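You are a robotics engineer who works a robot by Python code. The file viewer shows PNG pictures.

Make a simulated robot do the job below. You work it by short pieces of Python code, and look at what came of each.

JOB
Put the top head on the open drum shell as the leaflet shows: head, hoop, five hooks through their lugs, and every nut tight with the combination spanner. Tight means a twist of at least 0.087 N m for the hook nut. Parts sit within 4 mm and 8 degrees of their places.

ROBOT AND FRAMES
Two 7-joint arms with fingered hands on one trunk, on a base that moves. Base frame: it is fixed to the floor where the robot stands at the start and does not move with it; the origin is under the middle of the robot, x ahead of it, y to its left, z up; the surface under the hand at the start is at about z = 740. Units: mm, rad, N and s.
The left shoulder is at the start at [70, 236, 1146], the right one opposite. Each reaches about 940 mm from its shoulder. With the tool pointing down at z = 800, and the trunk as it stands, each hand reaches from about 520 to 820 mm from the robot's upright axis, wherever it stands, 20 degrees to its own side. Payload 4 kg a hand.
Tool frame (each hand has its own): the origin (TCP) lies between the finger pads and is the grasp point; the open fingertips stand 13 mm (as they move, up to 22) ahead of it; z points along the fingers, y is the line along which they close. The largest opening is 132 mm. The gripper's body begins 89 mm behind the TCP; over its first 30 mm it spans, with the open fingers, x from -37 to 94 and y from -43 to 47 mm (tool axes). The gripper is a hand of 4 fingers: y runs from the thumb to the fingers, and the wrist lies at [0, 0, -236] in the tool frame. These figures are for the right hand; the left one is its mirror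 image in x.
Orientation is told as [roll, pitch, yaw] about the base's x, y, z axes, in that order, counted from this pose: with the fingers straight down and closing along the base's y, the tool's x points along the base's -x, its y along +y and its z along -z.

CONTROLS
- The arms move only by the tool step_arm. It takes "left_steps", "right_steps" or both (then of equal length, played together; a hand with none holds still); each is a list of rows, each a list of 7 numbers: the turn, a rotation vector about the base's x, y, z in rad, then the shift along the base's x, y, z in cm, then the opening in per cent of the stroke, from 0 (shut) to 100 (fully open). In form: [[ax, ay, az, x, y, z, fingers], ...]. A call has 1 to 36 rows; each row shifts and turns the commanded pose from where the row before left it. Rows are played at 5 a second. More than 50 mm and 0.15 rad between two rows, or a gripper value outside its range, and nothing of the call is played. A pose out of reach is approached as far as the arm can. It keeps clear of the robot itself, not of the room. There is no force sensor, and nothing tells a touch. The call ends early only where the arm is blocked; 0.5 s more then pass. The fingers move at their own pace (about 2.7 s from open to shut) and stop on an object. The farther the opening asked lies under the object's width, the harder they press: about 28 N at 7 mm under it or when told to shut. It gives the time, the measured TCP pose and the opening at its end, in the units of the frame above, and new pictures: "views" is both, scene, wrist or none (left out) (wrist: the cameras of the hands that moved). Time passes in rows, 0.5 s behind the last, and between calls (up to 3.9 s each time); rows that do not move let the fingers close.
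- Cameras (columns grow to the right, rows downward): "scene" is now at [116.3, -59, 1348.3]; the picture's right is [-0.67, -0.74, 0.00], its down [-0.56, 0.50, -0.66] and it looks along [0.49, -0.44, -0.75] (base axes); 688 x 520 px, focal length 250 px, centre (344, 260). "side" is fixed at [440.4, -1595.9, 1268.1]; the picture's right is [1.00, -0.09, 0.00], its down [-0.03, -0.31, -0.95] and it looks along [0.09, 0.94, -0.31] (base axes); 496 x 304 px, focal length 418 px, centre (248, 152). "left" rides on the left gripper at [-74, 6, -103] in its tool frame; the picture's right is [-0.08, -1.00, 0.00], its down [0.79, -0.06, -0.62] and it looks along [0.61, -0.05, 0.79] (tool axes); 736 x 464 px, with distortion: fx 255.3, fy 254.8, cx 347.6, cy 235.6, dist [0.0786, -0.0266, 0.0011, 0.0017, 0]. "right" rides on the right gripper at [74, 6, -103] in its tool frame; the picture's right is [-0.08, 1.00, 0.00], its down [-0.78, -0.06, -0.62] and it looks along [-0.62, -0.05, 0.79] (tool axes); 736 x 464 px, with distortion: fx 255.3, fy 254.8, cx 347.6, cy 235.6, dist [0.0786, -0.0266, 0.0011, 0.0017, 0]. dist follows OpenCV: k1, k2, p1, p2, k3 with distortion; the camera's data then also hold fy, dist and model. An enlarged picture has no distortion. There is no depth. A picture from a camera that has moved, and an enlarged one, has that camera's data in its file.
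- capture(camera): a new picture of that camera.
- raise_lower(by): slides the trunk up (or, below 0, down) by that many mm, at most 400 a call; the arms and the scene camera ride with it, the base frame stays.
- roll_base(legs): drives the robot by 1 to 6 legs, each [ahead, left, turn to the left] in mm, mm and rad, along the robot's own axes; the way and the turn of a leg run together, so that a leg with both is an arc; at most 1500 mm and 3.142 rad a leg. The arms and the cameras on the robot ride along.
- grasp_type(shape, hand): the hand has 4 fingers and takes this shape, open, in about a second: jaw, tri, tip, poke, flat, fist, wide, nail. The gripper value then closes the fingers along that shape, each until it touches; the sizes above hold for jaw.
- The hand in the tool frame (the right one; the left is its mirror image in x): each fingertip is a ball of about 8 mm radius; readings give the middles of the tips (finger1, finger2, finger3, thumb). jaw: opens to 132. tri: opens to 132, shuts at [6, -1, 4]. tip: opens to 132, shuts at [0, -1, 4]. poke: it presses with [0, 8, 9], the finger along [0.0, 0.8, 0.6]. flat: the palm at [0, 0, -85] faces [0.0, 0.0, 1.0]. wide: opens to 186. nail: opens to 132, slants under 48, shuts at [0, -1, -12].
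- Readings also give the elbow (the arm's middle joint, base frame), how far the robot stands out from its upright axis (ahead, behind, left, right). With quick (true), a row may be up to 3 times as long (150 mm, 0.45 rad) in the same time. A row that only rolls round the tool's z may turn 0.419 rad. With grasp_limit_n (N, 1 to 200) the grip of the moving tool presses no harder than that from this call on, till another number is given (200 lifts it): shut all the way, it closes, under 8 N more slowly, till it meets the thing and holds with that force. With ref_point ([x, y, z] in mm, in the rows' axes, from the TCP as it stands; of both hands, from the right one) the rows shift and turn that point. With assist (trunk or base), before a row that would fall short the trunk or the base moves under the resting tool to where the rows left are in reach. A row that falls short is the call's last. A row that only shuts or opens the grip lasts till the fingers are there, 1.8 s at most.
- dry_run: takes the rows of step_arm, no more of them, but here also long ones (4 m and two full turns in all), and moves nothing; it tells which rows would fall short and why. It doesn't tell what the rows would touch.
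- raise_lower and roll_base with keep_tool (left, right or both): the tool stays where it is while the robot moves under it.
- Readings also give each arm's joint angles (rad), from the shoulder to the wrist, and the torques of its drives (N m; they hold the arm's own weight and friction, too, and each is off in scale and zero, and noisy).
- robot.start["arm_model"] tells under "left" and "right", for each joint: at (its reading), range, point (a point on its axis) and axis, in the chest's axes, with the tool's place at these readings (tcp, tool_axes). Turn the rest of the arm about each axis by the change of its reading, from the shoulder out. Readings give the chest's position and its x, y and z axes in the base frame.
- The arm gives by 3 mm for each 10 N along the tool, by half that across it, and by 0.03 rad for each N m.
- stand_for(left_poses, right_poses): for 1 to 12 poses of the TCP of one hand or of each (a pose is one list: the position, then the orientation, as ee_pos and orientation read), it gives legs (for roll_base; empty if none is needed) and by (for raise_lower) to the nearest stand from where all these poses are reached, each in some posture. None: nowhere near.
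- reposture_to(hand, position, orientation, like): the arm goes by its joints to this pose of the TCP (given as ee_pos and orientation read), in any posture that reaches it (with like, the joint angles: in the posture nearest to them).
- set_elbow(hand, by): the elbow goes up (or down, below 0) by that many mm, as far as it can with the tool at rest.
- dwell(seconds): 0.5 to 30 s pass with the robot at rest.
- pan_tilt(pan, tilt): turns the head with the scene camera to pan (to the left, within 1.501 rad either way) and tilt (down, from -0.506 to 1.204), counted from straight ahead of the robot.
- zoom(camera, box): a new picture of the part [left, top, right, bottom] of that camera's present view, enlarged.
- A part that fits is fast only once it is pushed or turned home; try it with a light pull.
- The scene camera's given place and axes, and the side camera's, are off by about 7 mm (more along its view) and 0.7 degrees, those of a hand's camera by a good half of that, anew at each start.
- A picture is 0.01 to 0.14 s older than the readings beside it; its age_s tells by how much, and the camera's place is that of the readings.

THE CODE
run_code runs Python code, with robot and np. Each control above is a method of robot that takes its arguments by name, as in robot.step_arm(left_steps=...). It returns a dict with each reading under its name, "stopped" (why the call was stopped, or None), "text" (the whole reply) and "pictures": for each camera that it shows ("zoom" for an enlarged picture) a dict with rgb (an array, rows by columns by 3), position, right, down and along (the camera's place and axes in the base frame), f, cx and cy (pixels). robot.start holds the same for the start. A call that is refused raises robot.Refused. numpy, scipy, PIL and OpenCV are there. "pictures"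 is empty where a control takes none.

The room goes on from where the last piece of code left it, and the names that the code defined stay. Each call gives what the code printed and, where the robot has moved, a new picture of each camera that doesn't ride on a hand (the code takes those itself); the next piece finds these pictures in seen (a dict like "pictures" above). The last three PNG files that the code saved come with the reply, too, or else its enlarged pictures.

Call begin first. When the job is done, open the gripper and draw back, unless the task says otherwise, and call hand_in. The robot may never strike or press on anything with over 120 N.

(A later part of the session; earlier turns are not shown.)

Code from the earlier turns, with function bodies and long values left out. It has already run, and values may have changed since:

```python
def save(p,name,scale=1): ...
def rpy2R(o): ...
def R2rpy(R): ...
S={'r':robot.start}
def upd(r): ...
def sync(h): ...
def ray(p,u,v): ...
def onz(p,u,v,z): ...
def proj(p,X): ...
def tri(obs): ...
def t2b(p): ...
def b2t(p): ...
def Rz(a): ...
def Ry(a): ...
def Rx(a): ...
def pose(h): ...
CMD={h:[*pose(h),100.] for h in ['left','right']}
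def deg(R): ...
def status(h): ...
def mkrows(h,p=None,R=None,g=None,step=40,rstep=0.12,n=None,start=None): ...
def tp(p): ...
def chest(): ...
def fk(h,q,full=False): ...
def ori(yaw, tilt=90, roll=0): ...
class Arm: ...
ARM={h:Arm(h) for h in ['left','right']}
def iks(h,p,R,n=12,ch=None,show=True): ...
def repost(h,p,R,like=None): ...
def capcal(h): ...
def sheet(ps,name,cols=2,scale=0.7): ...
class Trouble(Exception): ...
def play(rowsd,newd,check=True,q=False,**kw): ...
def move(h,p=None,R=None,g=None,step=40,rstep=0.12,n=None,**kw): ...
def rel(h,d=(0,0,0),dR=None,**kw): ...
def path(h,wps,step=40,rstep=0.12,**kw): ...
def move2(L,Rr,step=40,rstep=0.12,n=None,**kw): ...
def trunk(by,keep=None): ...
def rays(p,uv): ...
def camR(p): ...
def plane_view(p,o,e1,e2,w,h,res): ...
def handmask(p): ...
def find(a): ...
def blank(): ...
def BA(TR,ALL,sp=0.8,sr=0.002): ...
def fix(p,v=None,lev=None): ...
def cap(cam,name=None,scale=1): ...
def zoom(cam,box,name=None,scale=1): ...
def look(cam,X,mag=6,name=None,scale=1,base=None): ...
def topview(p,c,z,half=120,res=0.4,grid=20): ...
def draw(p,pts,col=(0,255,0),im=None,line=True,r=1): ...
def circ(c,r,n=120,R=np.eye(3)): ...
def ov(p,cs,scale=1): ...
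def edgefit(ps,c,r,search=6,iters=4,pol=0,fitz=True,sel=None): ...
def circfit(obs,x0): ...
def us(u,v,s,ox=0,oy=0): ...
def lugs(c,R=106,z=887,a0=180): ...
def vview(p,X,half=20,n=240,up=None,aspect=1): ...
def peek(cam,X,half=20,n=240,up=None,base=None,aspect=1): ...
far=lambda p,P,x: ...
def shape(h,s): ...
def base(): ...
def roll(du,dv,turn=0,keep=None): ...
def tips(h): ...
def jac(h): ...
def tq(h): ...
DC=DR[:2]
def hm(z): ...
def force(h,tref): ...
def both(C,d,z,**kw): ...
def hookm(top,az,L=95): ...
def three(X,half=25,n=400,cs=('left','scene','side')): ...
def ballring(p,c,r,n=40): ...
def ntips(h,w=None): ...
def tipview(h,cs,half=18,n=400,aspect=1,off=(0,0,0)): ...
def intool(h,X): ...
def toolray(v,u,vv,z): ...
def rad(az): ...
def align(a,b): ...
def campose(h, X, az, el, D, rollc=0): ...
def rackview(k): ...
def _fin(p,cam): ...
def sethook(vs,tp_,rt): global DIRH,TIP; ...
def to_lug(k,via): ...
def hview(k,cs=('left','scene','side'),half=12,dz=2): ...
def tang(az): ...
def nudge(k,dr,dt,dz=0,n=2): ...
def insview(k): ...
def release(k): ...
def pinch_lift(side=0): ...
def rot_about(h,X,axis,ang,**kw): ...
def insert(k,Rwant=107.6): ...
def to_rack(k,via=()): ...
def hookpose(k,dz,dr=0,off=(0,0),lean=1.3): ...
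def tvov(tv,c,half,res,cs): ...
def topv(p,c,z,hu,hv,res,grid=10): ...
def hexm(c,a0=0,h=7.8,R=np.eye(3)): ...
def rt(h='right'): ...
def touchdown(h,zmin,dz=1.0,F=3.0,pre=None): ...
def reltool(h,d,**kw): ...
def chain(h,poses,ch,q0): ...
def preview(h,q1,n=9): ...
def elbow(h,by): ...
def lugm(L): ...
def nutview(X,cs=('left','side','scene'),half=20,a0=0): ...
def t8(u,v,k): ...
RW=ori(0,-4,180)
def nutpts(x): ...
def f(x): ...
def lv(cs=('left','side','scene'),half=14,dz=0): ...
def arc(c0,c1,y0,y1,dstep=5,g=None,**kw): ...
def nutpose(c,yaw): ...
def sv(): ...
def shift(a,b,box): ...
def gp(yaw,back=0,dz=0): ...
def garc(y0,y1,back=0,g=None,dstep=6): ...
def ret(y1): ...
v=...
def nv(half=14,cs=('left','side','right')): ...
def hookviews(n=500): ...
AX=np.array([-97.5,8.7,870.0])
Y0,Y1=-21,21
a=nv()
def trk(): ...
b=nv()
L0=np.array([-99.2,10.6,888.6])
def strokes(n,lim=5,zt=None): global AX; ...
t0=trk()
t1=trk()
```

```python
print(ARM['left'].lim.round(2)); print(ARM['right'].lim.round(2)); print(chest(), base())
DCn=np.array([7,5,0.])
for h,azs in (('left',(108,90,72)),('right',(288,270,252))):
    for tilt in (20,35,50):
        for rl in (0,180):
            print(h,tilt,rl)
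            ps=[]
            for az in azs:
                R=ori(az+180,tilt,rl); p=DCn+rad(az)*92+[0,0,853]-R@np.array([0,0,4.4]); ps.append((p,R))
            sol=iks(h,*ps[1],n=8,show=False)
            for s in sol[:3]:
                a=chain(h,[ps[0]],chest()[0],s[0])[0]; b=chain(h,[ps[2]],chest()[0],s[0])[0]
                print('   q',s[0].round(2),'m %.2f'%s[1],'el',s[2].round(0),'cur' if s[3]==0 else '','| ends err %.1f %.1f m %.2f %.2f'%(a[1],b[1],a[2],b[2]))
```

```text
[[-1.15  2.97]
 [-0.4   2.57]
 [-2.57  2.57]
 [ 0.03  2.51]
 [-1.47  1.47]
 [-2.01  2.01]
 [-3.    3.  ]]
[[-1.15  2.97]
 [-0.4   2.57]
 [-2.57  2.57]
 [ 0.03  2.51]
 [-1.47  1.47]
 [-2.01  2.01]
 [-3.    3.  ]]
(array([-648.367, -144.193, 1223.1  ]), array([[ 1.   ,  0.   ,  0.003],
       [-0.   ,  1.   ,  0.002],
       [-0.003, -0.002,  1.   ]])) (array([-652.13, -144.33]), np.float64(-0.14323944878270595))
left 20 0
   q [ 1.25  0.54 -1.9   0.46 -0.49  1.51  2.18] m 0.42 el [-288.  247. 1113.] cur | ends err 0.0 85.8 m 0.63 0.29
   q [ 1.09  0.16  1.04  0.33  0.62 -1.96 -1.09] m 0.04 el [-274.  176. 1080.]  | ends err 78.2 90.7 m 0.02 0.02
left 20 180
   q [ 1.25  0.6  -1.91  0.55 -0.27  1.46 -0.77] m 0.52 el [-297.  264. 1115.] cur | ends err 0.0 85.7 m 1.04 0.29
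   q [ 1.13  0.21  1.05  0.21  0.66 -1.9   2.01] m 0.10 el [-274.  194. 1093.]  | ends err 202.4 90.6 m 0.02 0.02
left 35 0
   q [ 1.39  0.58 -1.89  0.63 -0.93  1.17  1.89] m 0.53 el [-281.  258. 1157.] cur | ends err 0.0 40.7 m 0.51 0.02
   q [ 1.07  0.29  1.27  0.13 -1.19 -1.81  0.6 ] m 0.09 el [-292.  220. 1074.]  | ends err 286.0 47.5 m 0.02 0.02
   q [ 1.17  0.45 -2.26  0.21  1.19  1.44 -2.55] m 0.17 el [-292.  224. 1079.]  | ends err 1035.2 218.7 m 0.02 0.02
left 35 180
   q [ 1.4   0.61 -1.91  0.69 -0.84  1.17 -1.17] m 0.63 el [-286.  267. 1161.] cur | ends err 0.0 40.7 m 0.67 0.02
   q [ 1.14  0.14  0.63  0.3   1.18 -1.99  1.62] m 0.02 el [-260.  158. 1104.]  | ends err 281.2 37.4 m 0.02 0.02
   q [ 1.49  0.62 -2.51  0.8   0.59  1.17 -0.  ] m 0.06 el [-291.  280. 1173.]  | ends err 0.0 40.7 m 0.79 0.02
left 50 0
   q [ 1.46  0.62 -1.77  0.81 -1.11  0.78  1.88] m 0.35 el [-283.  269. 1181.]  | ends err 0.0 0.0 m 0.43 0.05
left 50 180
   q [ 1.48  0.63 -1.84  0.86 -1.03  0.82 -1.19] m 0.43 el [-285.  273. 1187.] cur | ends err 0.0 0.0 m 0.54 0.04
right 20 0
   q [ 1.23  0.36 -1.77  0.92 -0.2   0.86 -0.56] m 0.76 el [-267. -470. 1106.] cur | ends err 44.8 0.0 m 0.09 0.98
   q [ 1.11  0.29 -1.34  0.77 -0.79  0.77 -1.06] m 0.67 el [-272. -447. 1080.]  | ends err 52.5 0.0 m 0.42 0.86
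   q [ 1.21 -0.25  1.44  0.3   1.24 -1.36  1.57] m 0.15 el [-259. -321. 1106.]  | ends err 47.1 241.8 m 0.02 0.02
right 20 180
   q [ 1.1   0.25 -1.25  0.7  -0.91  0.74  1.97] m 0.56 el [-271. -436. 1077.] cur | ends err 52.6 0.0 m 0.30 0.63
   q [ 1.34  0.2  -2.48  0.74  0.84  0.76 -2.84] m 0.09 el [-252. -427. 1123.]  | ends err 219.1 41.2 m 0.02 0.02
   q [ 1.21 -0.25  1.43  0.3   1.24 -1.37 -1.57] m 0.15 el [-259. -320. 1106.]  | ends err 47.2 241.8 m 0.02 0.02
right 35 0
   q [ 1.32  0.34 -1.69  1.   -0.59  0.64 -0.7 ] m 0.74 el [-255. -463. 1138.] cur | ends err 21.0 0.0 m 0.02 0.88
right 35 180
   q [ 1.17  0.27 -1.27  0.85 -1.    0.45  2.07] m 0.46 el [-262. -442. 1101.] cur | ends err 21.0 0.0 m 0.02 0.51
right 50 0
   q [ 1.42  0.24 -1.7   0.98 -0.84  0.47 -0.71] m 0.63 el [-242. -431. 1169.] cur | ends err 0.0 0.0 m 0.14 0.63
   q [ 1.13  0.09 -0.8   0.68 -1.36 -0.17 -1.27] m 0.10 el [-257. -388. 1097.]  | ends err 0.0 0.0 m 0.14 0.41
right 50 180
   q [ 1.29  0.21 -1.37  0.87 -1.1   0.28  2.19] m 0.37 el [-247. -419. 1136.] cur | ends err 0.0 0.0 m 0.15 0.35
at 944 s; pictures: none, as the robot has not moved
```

```python
path('left',[(*gp(Y0,4),14,1),(*gp(Y0,50),14,3)])
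move('right',g=22,n=2); reltool('right',[0,0,-30])
move('left',[-170,270,900],ori(-40,20,180),g=30,step=30)
move('right',[-140,12,913],ori(0,20,0),step=15,rstep=0.08)
v=peek('right',L0+[0,0,-9],12,600); print(v['position'])
sheet([v,peek('right',L0+[0,0,30],55,600,aspect=0.7)],'m.png',2,1)
```

```text
left pos [-153.2   26.2  868.1] rpy [-180.    86.   -20.1] w 20.0 | err [-4.7 -0.7 -0.3] [0.  0.  0.8] g 14 q [-0.25  0.8  -0.76  2.02  0.64  0.12 -1.11] t 945.7
right pos [-104.2    8.2  932.9] rpy [ -0.4 -35.   -0.7] w 28.3 | err [-0.9  2.4  0.9] [-0.3  0.1  0.1] g 22 q [ 1.93 -0.34 -2.01  1.51 -1.22 -0.21  1.88] t 946.6
right pos [-122.7    8.   958.5] rpy [ -0.3 -35.1  -0.7] w 28.4 | err [-2.2  1.9  1.9] [-0.2 -0.1  0.2] g 22 q [ 1.98 -0.33 -1.95  1.57 -1.27 -0.19  1.92] t 947.3
left pos [-175.1  270.7  897.9] rpy [ -1.1  69.9 140.1] w 39.3 | err [-5.1  0.7 -2.1] [ 0.4 -0.2  1.1] g 30 q [-0.47  1.83 -0.69  1.87  0.78  0.4  -0.22] t 949.5
Traceback (most recent call last):
  File "code149", line 4, in <module>
    move('right',[-140,12,913],ori(0,20,0),step=15,rstep=0.08)
    ~~~~^^^^^^^^^^^^^^^^^^^^^^^^^^^^^^^^^^^^^^^^^^^^^^^^^^^^^^
  File "code15", line 26, in move
    return play({h:rows},{h:new},**kw)
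  File "code15", line 13, in play
    raise Trouble('dry: '+d['text'][:500])
Trouble: dry: right hand would fall short: row 3, 4, 5, 6, 7, 8 (row 3: the arm would meet the robot's body; short by 6.0 mm and 0.07 rad; another posture of the arm reaches the last pose; with assist the robot looks for a place from which the rows are in reach)
right fingertips at the last pose, as now bent (base frame): [[458.0, -298.0, 897.0], [465.0, -381.0, 912.0], [474.0, -301.0, 940.0], [453.0, -427.0, 913.0]]
at 949 s; pictures: scene, side
```

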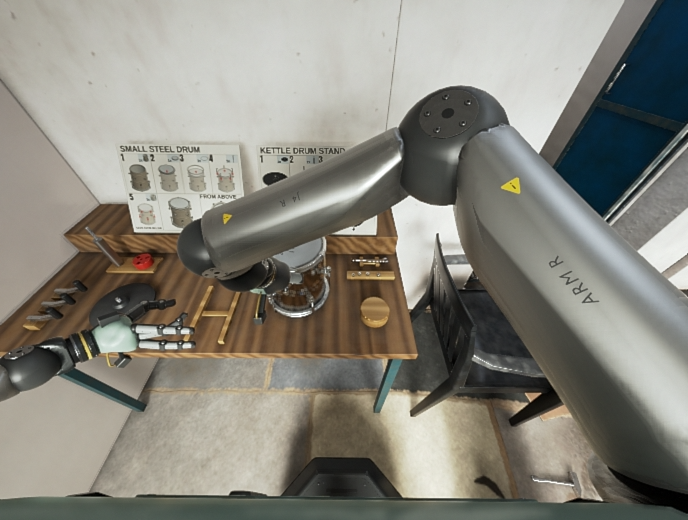

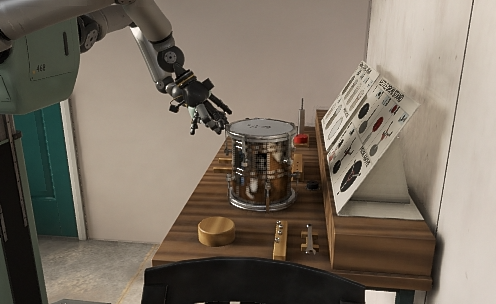

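```python
path('right',[([-160,-30,1000],ori(10,55,0),None),([-130,-230,980],ori(50,52,0),None)],step=30,rstep=0.1)
move('left',[-165,40,958],Rz(-15)@RW,g=30,step=30)
v=peek('left',L0+[0,0,-9],12,600); print(v['position'])
sheet([v,peek('left',L0+[0,0,30],55,600,aspect=0.7)],'m.png',2,1)
```

```text
right pos [-131.5 -227.3  981.9] rpy [  0.1 -38.2  50.2] w 28.4 | err [-1.5  2.7  1.9] [ 0.2 -0.   0.2] g 22 q [ 2.01  0.87 -2.09  2.24 -0.66 -0.17  0.42] t 952.3
left pos [-170.2   38.5  957.6] rpy [-177.6   86.   -11.6] w 39.3 | err [-5.2 -1.5 -0.4] [ 0.2 -0.   1. ] g 30 q [-0.31  0.88 -0.74  2.33  0.78 -0.09 -1.25] t 954.9
[-265.949   58.066  870.715]
at 955 s; pictures: scene, side, m.png
```

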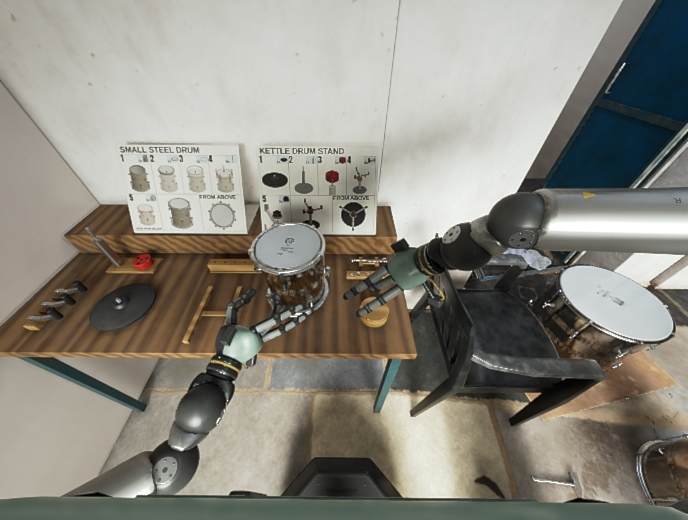

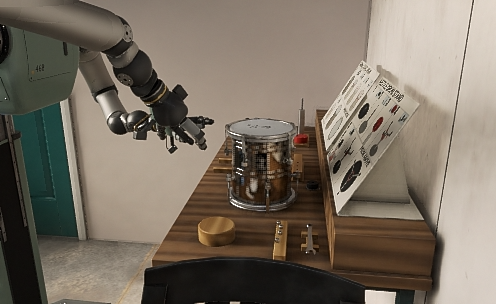

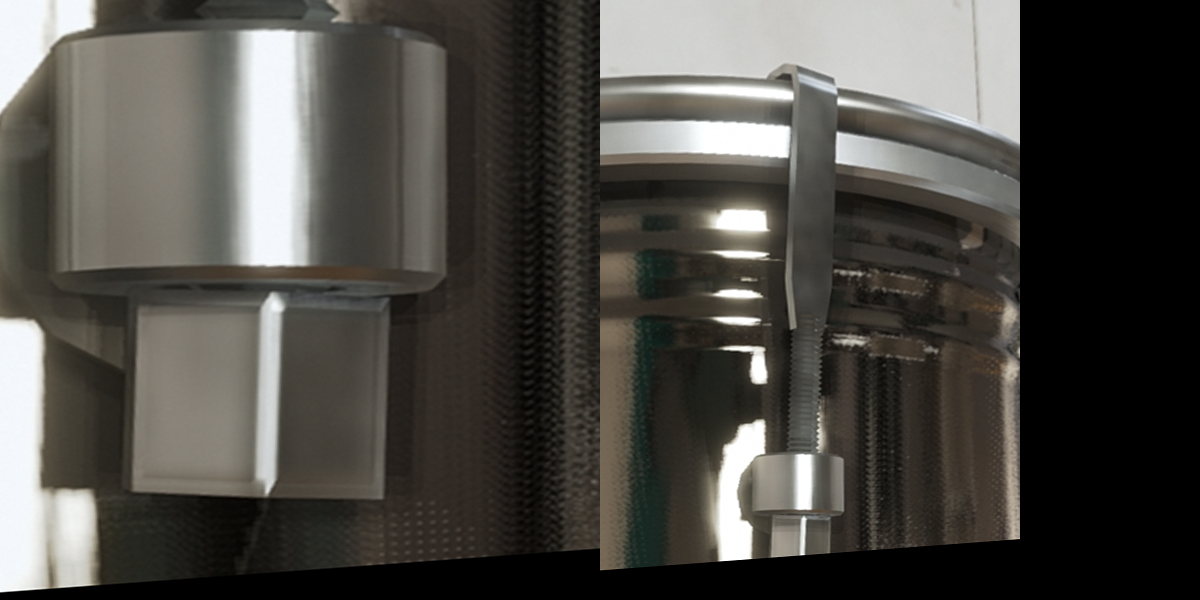

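```python
path('left',[([-190,120,960],Rz(-25)@RW,None),([-120,270,950],ori(-60,40,180),45)],step=30,rstep=0.1)
roll(95,10)
def drumviews(c,a0,cs=('scene','side'),half=135,n=640):
    Ls=lugs(c,106.3,888.6,a0); Lb=lugs(c,106.3,835,a0+36)
    return [ov(peek(k,[c[0],c[1],880],half,n),[circ([c[0],c[1],958.5],98.4,90),*[circ(L,7.75,12) for L in Ls],Lb]) for k in cs]
sheet(drumviews((7,6),178),'m.png',2,1)
```

```text
left pos [-125.4  272.9  949.9] rpy [ -1.3  49.9 119.8] w 58.9 | err [-5.4  2.9 -0.1] [ 0.5 -0.7  0.7] g 45 q [-0.6   2.2  -0.41  1.7   0.55  0.68 -0.06] t 958.2
base (array([-555.375, -133.721]), np.float64(0.14323944878270595))
left pos [-32.3 281.4 948.8] rpy [ -0.9  50.1 119.8] w 58.9 | err [0. 0. 0.] [0. 0. 0.] g 45 q [-0.6   2.2  -0.41  1.7   0.55  0.68 -0.06] t 960.0
right pos [ -38.6 -218.3  981.7] rpy [ -0.2 -38.3  50.2] w 28.4 | err [0. 0. 0.] [0. 0. 0.] g 22 q [ 2.01  0.87 -2.09  2.24 -0.66 -0.18  0.42] t 960.0
at 960 s; pictures: scene, side, m.png
```

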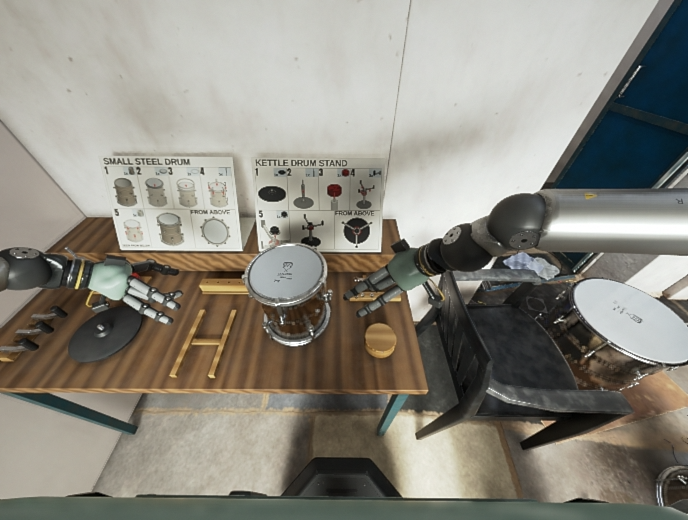

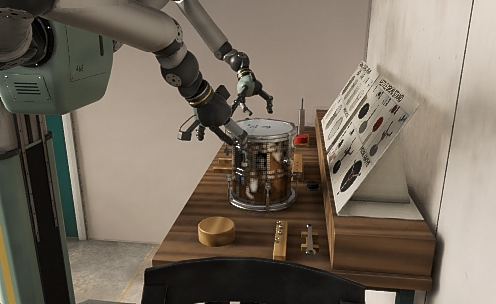

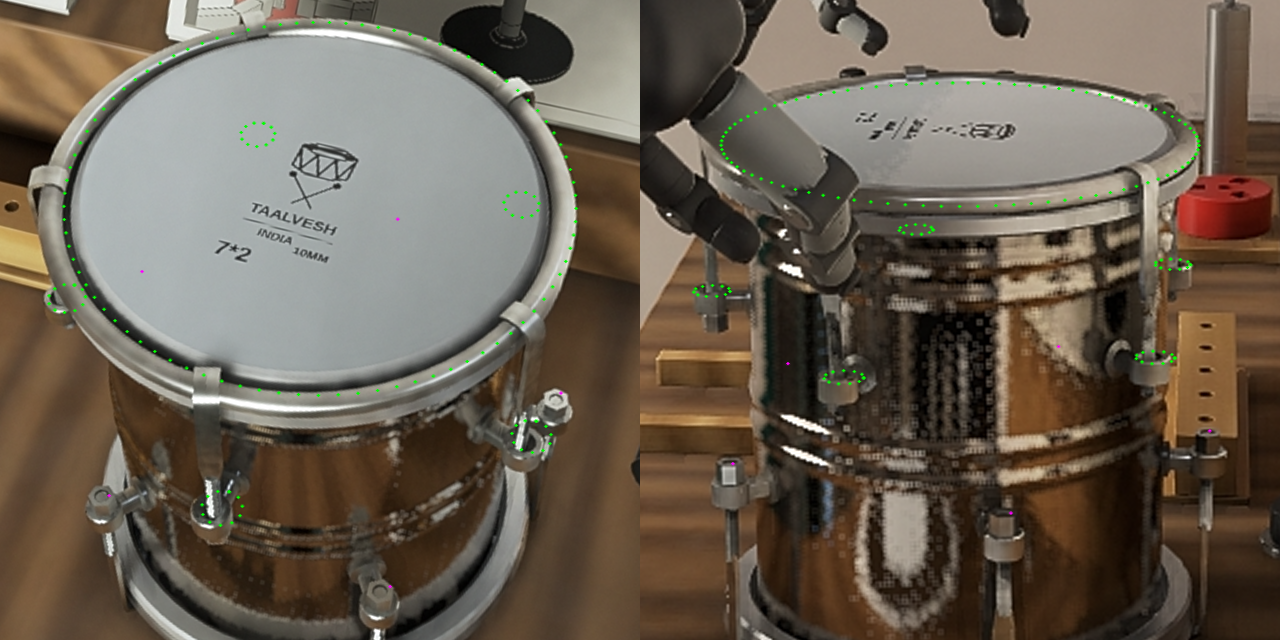

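```python
TILT=40
def vp(h,c,az,d):
    # az: azimuth of the LEFT contact; d: stand-off (negative squeezes)
    a=az if h=='left' else az+180
    R=ori(a+180,TILT,180 if h=='left' else 0)
    return np.array([c[0],c[1],852.])+rad(a)*(92+d)-R@np.array([0,-1,4.4]),R
def vmove(c,az,d,g=None,**kw): return move2((*vp('left',c,az,d),g),(*vp('right',c,az,d),g),**kw)
C=np.array([6,6.])
for h in ('left','right'):
    for az in (106,88,70):
        for d in (0,40):
            s=iks(h,*vp(h,C,az,d),n=1,show=False); print(h,az,d,[(x[0].round(2),round(x[1],2)) for x in s])
vmove(C,105.5,70,31,step=30,rstep=0.1,grasp_limit_n=200)
vmove(C,105.5,18,31,step=15)
print(tips('left').round(0),tips('right').round(0))
sheet([cap('left'),cap('right')]+drumviews(C,177.5,n=464),'m.png',2,1)
```

```text
left 106 0 [(array([-1.13,  2.26,  0.24,  1.76,  0.27,  0.49, -0.28]), np.float64(0.02))]
left 106 40 [(array([-1.09,  2.19,  0.19,  1.74,  0.24,  0.57, -0.33]), np.float64(0.06))]
left 88 0 []
left 88 40 []
left 70 0 []
left 70 40 []
right 106 0 [(array([ 1.37,  0.33, -1.69,  1.08, -0.85,  0.68, -0.95]), np.float64(0.61))]
right 106 40 [(array([ 1.39,  0.37, -1.73,  1.04, -0.87,  0.76, -1.01]), np.float64(0.59))]
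right 88 0 [(array([ 1.21,  0.58, -1.51,  1.55, -0.71,  0.23, -0.63]), np.float64(0.76))]
right 88 40 [(array([ 1.2 ,  0.67, -1.51,  1.58, -0.72,  0.28, -0.67]), np.float64(0.75))]
right 70 0 [(array([ 1.08,  0.68, -1.46,  1.86, -0.58, -0.2 , -0.38]), np.float64(0.66))]
right 70 40 [(array([ 1.06,  0.79, -1.45,  1.93, -0.57, -0.17, -0.41]), np.float64(0.58))]
left pos [-37.5 162.9 855.2] rpy [ -0.2  50.2 105.7] w 40.1 | err [ 1.6 -2.2  0.4] [-0.1 -0.2  0.4] g 31 q [-1.07  2.3  -0.04  1.68  0.54  0.59 -0.23] t 963.0
right pos [  48.8 -152.7  855.2] rpy [  0.3 -50.1 105.2] w 40.2 | err [-0.5  0.9  0.4] [ 0.   0.2 -0.1] g 31 q [ 1.57  0.4  -2.2   1.15 -0.27  0.9  -0.59] t 963.0
left pos [-23.5 113.5 854.8] rpy [ -0.3  50.  105.8] w 40.1 | err [ 1.7 -1.5 -0. ] [ 0.  -0.2  0.5] g 31 q [-1.11  2.33  0.08  1.73  0.45  0.5  -0.22] t 964.4
right pos [  35.8 -103.3  854.6] rpy [  0.3 -50.1 105.2] w 40.2 | err [ 0.5  0.2 -0.2] [ 0.   0.2 -0.1] g 31 q [ 1.56  0.35 -2.15  1.2  -0.28  0.81 -0.55] t 964.4
[[-128.  108.  844.]
 [ -49.  103.  852.]
 [-119.   80.  879.]
 [   7.  119.  852.]] [[ -57. -154.  846.]
 [   6. -107.  851.]
 [ -65. -127.  881.]
 [  64.  -92.  852.]]
at 964 s; pictures: scene, side, m.png
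```

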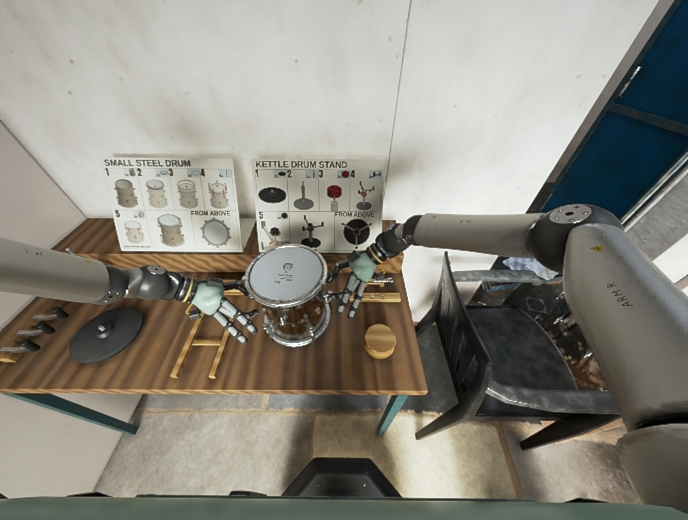

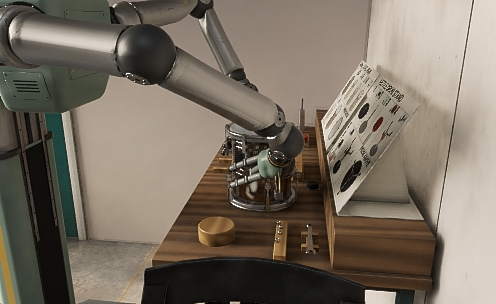

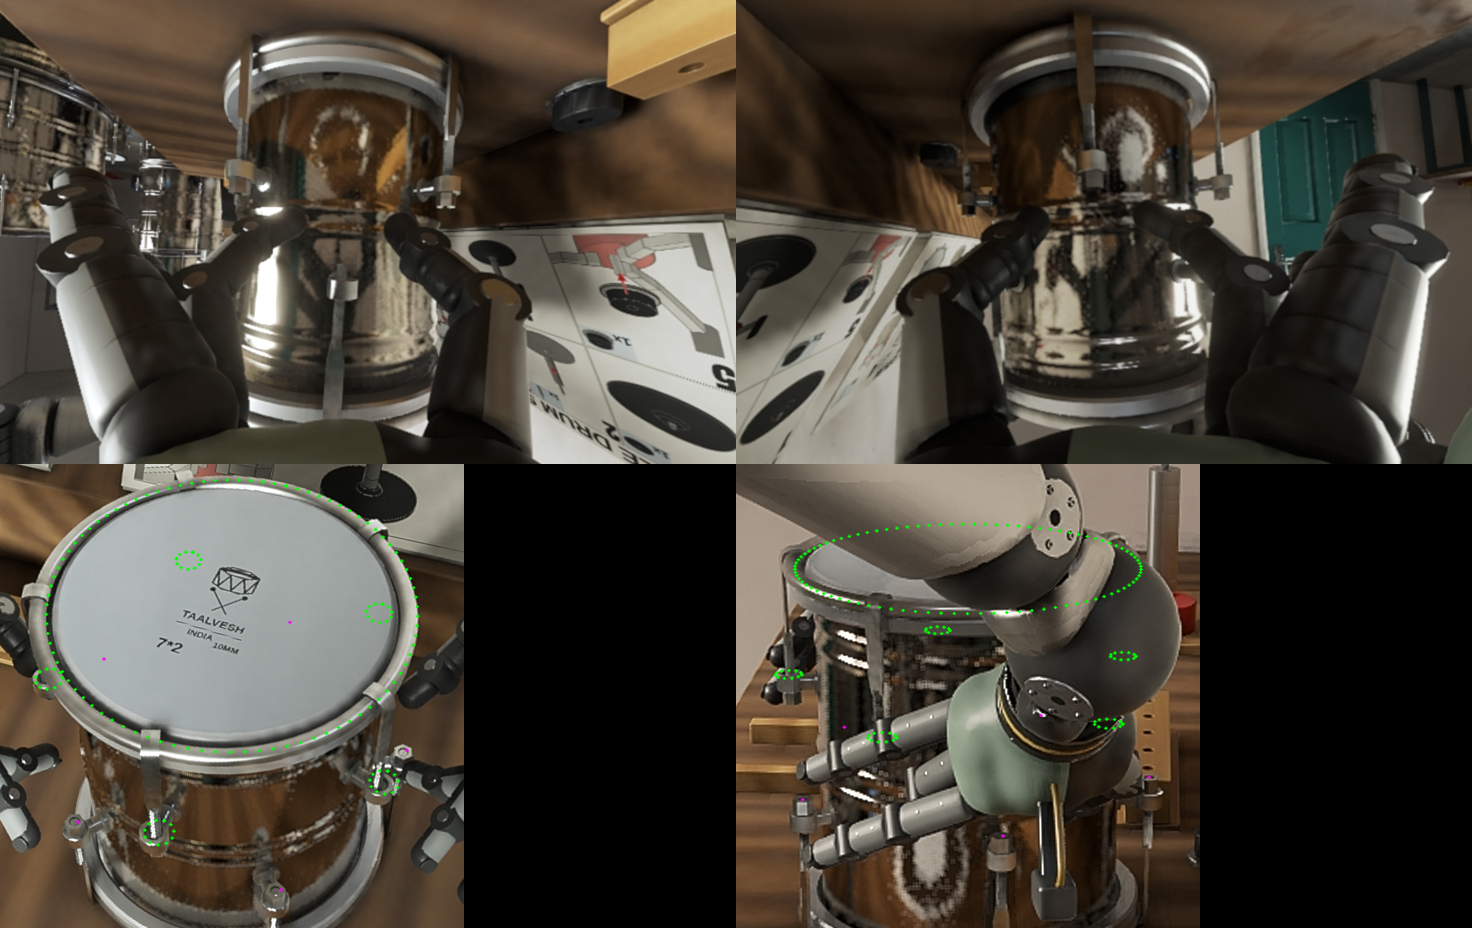

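```python
def vrows(c0,c1,a0,a1,d,dstep=4,start=None):
    n=int(np.ceil(abs(a1-a0)/dstep)); out={}; new={}
    for h in ('left','right'):
        st=CMD[h] if start is None else start[h]; rows=[]
        for i in range(1,n+1):
            rr,st=mkrows(h,*vp(h,c0+(c1-c0)*i/n,a0+(a1-a0)*i/n,d),None,n=1,start=st); rows+=rr
        out[h]=rows; new[h]=st
    return out,new
o,_=vrows(C,C,105.5,70,18); print(robot.dry_run(left_steps=o['left'],right_steps=o['right'])['text'][:700])
print(b2t(S['r']['left_elbow']))
for az in (106,88,70): print(az); iks('left',*vp('left',C,az,0),n=10)
```

```text
left hand would fall short: row 2, 3, 4, 5, 6, 7, 8, 9 (row 2: joint 1 at its end (1 is at the shoulder); short by 6.0 mm and 0.052 rad; another posture of the arm reaches the last pose; with assist the robot looks for a place from which the rows are in reach)
left fingertips at the last pose, as now bent (base frame): [[585.0, -273.0, 845.0], [633.0, -337.0, 852.0], [570.0, -300.0, 879.0], [682.0, -367.0, 853.0]]
right fingertips at the last pose, as now bent (base frame): [[435.0, -502.0, 845.0], [513.0, -518.0, 852.0], [451.0, -477.0, 881.0], [562.0, -551.0, 852.0]]
[-259.136  350.071 1308.3  ]
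106
  q [ 1.    1.2  -1.32  1.72 -0.71  0.4  -0.78] margin 0.76 elbow [-351.  415. 1148.] 
  q [1.81 0.14 2.55 1.59 1.42 0.05 0.24] margin 0.02 elbow [-148.  170. 1282.] 
88
  q [ 1.63  0.92 -2.22  1.4  -0.42  0.86 -0.8 ] margin 0.34 elbow [-255.  364. 1222.] 
  q [ 1.34  0.95 -1.68  1.32 -0.9   0.75 -1.11] margin 0.57 elbow [-266.  368. 1171.] 
70
  q [ 1.53  0.54 -2.19  0.82 -0.93  1.26 -1.43] margin 0.37 elbow [-176.  260. 1196.]
at 964 s; pictures: scene, side
```

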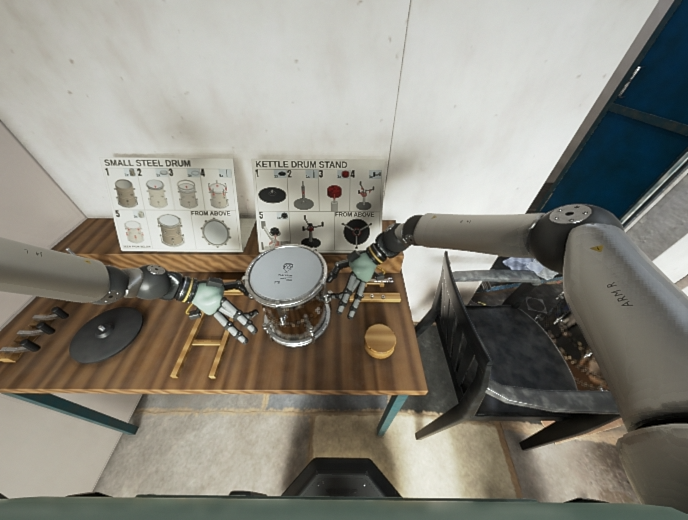

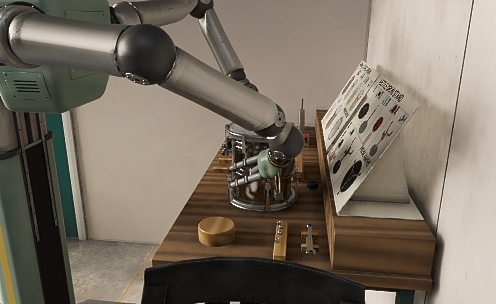

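```python
move('left',*vp('left',C,105.5,80),step=20)
elbow('left',-160)
print(robot.dry_run(left_steps=mkrows('left',*vp('left',C,75,80),n=8)[0])['text'][:300])
```

```text
left pos [-40.6 174.1 855.4] rpy [ -0.3  50.  105.8] w 40.1 | err [ 1.2 -0.6  0.6] [ 0.  -0.2  0.5] g 31 q [-1.06  2.24 -0.01  1.68  0.46  0.62 -0.27] t 966.2
None [-338.  412. 1268.]
left pos [-40.7 174.2 854.9] rpy [ -0.2  50.  105.8] w 40.1 | err [ 1.1 -0.5  0.1] [ 0.  -0.1  0.4] g 31 q [-1.13  2.    0.36  1.69 -0.02  0.66 -0.53] t 967.5
left hand would fall short: row 2, 3, 4, 5, 6, 7, 8 (row 2: joint 1 at its end (1 is at the shoulder); short by 4.0 mm and 0.017 rad; another posture of the arm reaches the last pose; with assist the robot looks for a place from which the rows are in reach)
left fingertips at the last pose, as now b
at 967 s; pictures: scene, side
```

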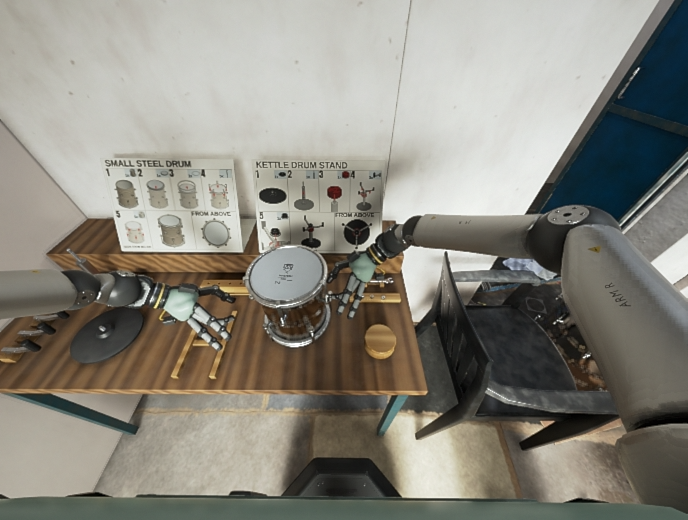

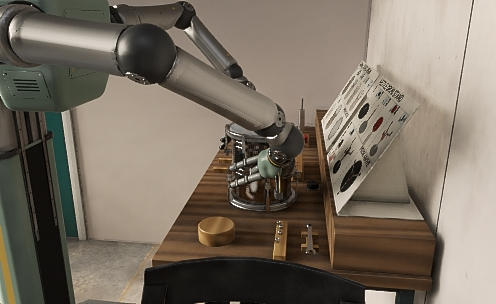

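```python
PLs=np.array([-70,250,1000.]); RLs=ori(-70,40,180)
move('left',PLs,RLs,step=30)
s=iks('left',PLs,RLs,n=14)
for x in s[1:]:
    print(x[0].round(2)); preview('left',x[0],7)
```

```text
left pos [-68.6 249.3 999.9] rpy [ -0.1  50.2 110. ] w 40.1 | err [ 1.4 -0.7 -0.1] [-0.2 -0.1  0.1] g 31 q [-0.09  1.86 -0.26  1.81 -0.44  0.83 -0.58] t 969.1
  q [-0.09  1.8  -0.19  1.8  -0.57  0.81 -0.63] margin 0.71 elbow [-450.  444. 1296.] (from current)
  q [ 0.44  1.54 -0.44  1.75 -1.05  0.7  -0.84] margin 0.42 elbow [-452.  451. 1217.] 
  q [ 1.42  1.56 -1.44  1.75 -1.01  0.71 -0.83] margin 0.46 elbow [-453.  451. 1225.] 
  q [-0.25  2.05 -0.34  1.82 -0.03  0.86 -0.38] margin 0.52 elbow [-422.  417. 1365.] 
  q [2.37 0.56 2.44 1.72 1.22 0.62 0.18] margin 0.13 elbow [-273.  307. 1412.] 
[ 0.44  1.54 -0.44  1.75 -1.05  0.7  -0.84]
  tcp [ -71.  251. 1001.] wrist [-134.  422. 1152.] elbow [-449.  439. 1313.]
  tcp [ -70.  259. 1001.] wrist [-138.  428. 1152.] elbow [-457.  444. 1298.]
  tcp [ -70.  264. 1000.] wrist [-140.  431. 1152.] elbow [-462.  447. 1282.]
  tcp [ -69.  265. 1000.] wrist [-141.  432. 1151.] elbow [-465.  450. 1265.]
  tcp [-69. 263. 999.] wrist [-140.  430. 1150.] elbow [-463.  451. 1248.]
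  tcp [-70. 258. 999.] wrist [-137.  426. 1150.] elbow [-459.  451. 1232.]
  tcp [ -70.  250. 1000.] wrist [-132.  420. 1152.] elbow [-452.  451. 1217.]
[ 1.42  1.56 -1.44  1.75 -1.01  0.71 -0.83]
  tcp [ -71.  251. 1001.] wrist [-134.  422. 1152.] elbow [-449.  439. 1313.]
  tcp [ -76.  274. 1002.] wrist [-151.  441. 1152.] elbow [-471.  445. 1298.]
  tcp [ -79.  285. 1000.] wrist [-160.  450. 1148.] elbow [-483.  449. 1278.]
  tcp [-80. 284. 997.] wrist [-162.  451. 1142.] elbow [-487.  451. 1258.]
  tcp [-78. 275. 994.] wrist [-157.  444. 1139.] elbow [-481.  452. 1241.]
  tcp [-74. 262. 995.] wrist [-145.  433. 1142.] elbow [-469.  452. 1229.]
  tcp [ -70.  250. 1000.] wrist [-132.  420. 1152.] elbow [-453.  451. 1225.]
[-0.25  2.05 -0.34  1.82 -0.03  0.86 -0.38]
  tcp [ -71.  251. 1001.] wrist [-134.  422. 1152.] elbow [-449.  439. 1313.]
  tcp [ -70.  252. 1000.] wrist [-134.  422. 1152.] elbow [-446.  436. 1323.]
  tcp [ -69.  253. 1000.] wrist [-133.  422. 1151.] elbow [-442.  433. 1332.]
  tcp [ -69.  253. 1000.] wrist [-133.  422. 1151.] elbow [-438.  430. 1340.]
  tcp [ -69.  252. 1000.] wrist [-133.  422. 1151.] elbow [-433.  426. 1349.]
  tcp [ -69.  251. 1000.] wrist [-132.  421. 1152.] elbow [-428.  422. 1357.]
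  tcp [ -70.  250. 1000.] wrist [-132.  420. 1152.] elbow [-422.  417. 1365.]
[2.37 0.56 2.44 1.72 1.22 0.62 0.18]
  tcp [ -71.  251. 1001.] wrist [-134.  422. 1152.] elbow [-449.  439. 1313.]
  tcp [ -27.  197. 1445.] wrist [-150.  397. 1423.] elbow [-468.  450. 1265.]
  tcp [-397.  261. 1727.] wrist [-387.  440. 1573.] elbow [-448.  450. 1219.]
  tcp [-808.  398. 1542.] wrist [-625.  520. 1456.] elbow [-394.  438. 1199.]
  tcp [-825.  493. 1088.] wrist [-629.  575. 1192.] elbow [-324.  412. 1223.]
  tcp [-443.  445.  838.] wrist [-392.  547. 1045.] elbow [-272.  368. 1300.]
  tcp [ -70.  250. 1000.] wrist [-132.  420. 1152.] elbow [-273.  307. 1412.]
at 969 s; pictures: scene, side
```

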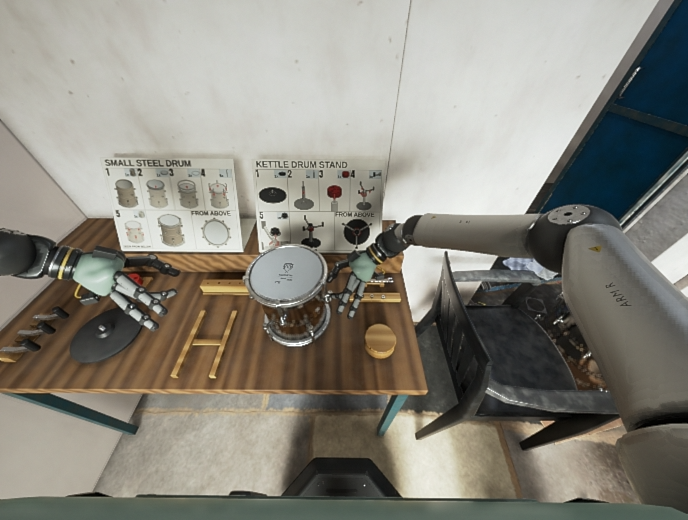

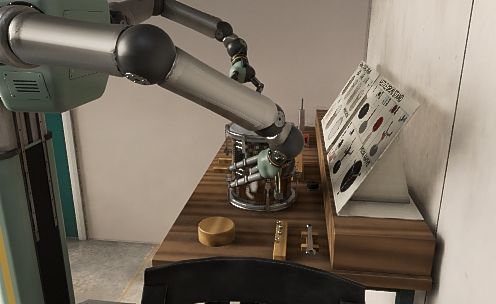

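```python
QLs=[1.42,1.56,-1.44,1.75,-1.01,0.71,-0.83]
repost('left',PLs,RLs,like=QLs)
move('left',*vp('left',C,105.5,80),step=30)
move('left',*vp('left',C,105.5,18),step=15)
o,_=vrows(C,C,105.5,70,18); print(robot.dry_run(left_steps=o['left'],right_steps=o['right'])['text'][:300])
```

```text
left pos [ -69.6  250.6 1000. ] rpy [ -0.1  50.2 109.9] w 40.1 | err [0.4 0.6 0. ] [-0.2 -0.1 -0. ] g 31 q [ 0.85  1.57 -0.87  1.75 -1.01  0.72 -0.83] t 972.9
left pos [-40.4 174.  854.1] rpy [ -0.2  49.9 105.3] w 40.1 | err [ 1.5 -0.7 -0.7] [ 0.1 -0.1 -0. ] g 31 q [ 0.73  1.28 -0.98  1.63 -0.89  0.52 -0.98] t 974.6
left pos [-25.7 114.5 854.7] rpy [ -0.1  49.8 105.5] w 40.1 | err [-0.5 -0.4 -0.1] [ 0.2  0.  -0. ] g 31 q [ 0.75  1.18 -0.97  1.69 -0.88  0.4  -0.88] t 976.1
every row is in reach
left fingertips at the last pose, as now bent (base frame): [[584.0, -272.0, 845.0], [632.0, -336.0, 852.0], [569.0, -299.0, 879.0], [682.0, -367.0, 852.0]]
right fingertips at the last pose, as now bent (base frame): [[435.0, -502.0, 845.0], [513.0, -518.0, 852.0], [451.0, -47
at 976 s; pictures: scene, side
```

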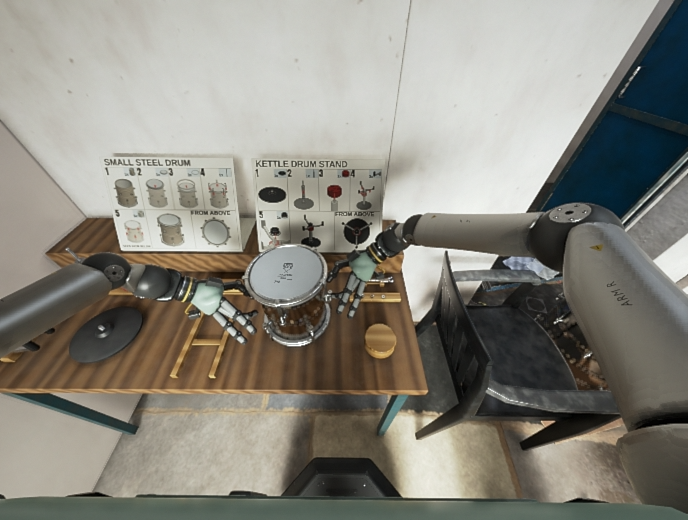

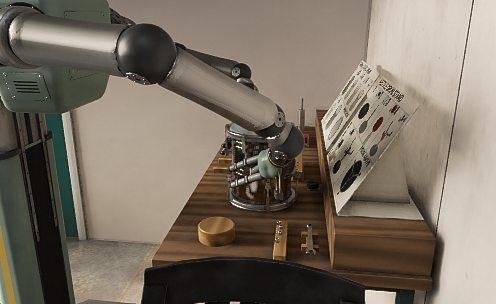

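```python
vmove(C,105.5,6,step=6,q=True); tl,tr=tq('left'),tq('right')
for d in (3,0,-2,-4):
    vmove(C,105.5,d,n=1,q=True); print(d,force('left',tl).round(1),force('right',tr).round(1),np.linalg.norm(tips('left')[[1,3],:2]-C,axis=1).round(1),np.linalg.norm(tips('right')[[1,3],:2]-C,axis=1).round(1),S['r']['left_grip_width'],S['r']['right_grip_width'])
sheet([peek(h,np.r_[C,852]+rad(105.5+(0 if h=='left' else 180))*88,45,400,aspect=1.8) for h in ('left','right')],'m.png',2,1)
```

```text
3 [-0.2  1.   1. ] [-0.   0.5  0. ] [ 99.9 100. ] [97.  97.3] 40.1 40.2
0 [-1.6  6.   1.2] [ 0.3 -1.7 -0.6] [98.1 98.4] [96.4 96.8] 40.7 41.1
-2 [-3.   9.3 -0.4] [ 0.4 -5.1 -0.4] [98.1 98.3] [96.1 96.2] 40.8 41.3
-4 [-5.3 14.3  1.7] [ 0.4 -9.2  0.8] [97.9 98.4] [96.2 96.3] 41.9 40.8
at 979 s; pictures: scene, side, m.png
```

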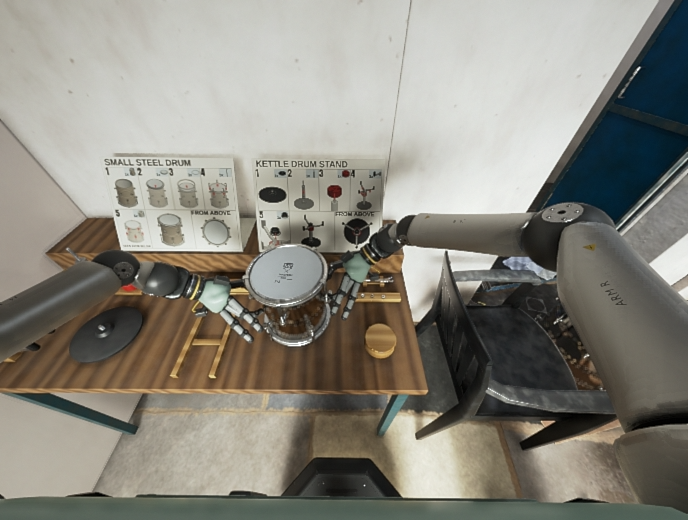

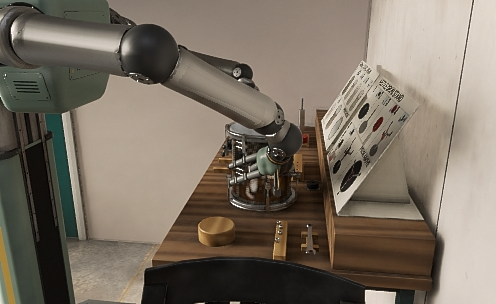

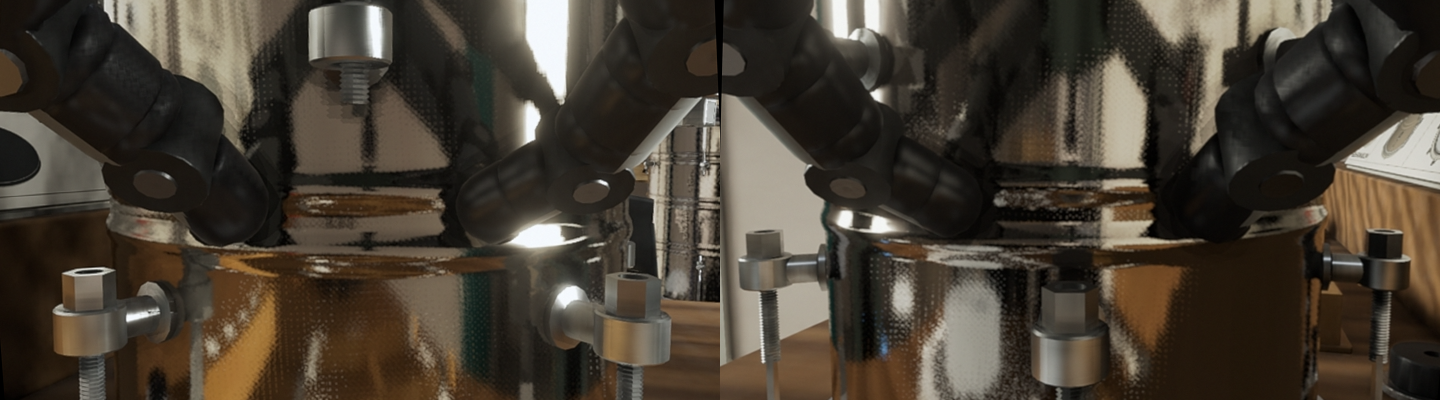

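```python
C1=np.array([3.7,1.7])
o,nw=vrows(C,C1,105.5,70.5,-4,dstep=2.5); play(o,nw)
print(force('left',tl).round(1),np.linalg.norm(tips('left')[[1,3],:2]-C1,axis=1).round(1),np.linalg.norm(tips('right')[[1,3],:2]-C1,axis=1).round(1))
vmove(C1,70.5,4,n=3,q=True); vmove(C1,70.5,45,step=15,q=True)
sheet(drumviews(DC[:2],177.5-35),'m.png',2,1)
```

```text
left pos [ 35.4  93.  854.4] rpy [ 0.2 49.8 71.1] w 42.3 | err [ 2.1  4.8 -0.4] [0.2 0.1 0.4] g 31 q [ 1.48  0.5  -2.04  0.69 -1.28  1.19 -1.72] t 982.3
right pos [-26.  -88.7 853.1] rpy [  0.1 -49.5  70.2] w 34.6 | err [ 1.7 -4.6 -1.7] [-0.4  0.2 -0.2] g 31 q [ 1.51  0.62 -2.04  1.89 -0.22 -0.13 -0.16] t 982.3
[ 6.9  3.9 -8.5] [97.4 99. ] [94.7 96.7]
at 985 s; pictures: scene, side, m.png
```

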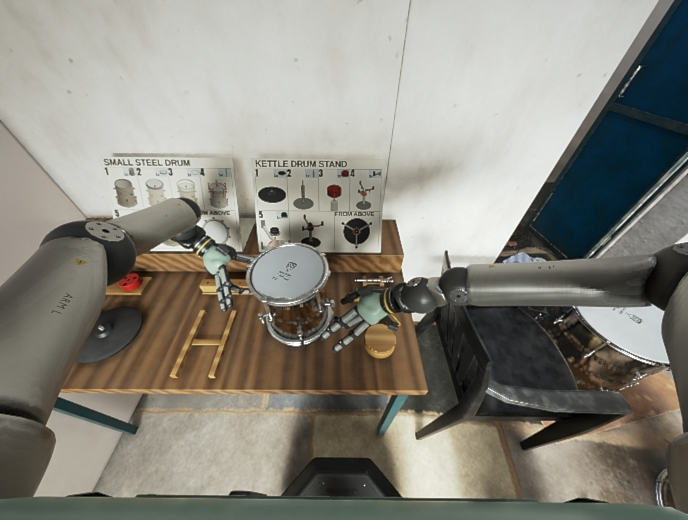

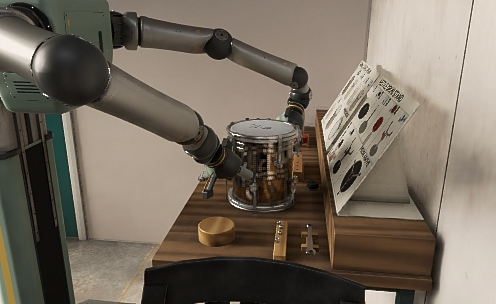

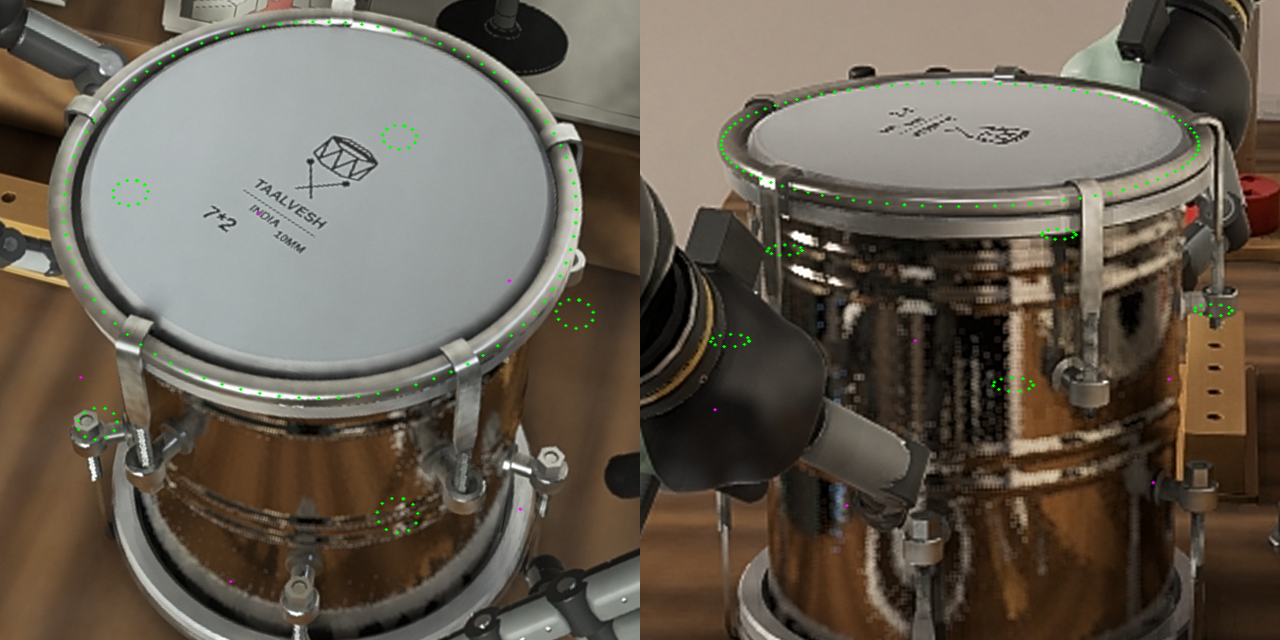

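```python
a0=160.5; c=np.array([6.5,0.])
Ls=lugs(c,106.3,888.6,a0)
sheet([ov(peek(k,Ls[i]+[0,0,28],58,440,aspect=0.55),[circ(Ls[i],7.75,12)]) for k,i in (('scene',0),('scene',1),('right',1),('right',2),('side',2),('side',3),('left',4),('left',3))],'h.png',8,1)
sheet(drumviews(c,a0),'m.png',2,1)
```

```text
at 985 s; pictures: h.png, m.png
```

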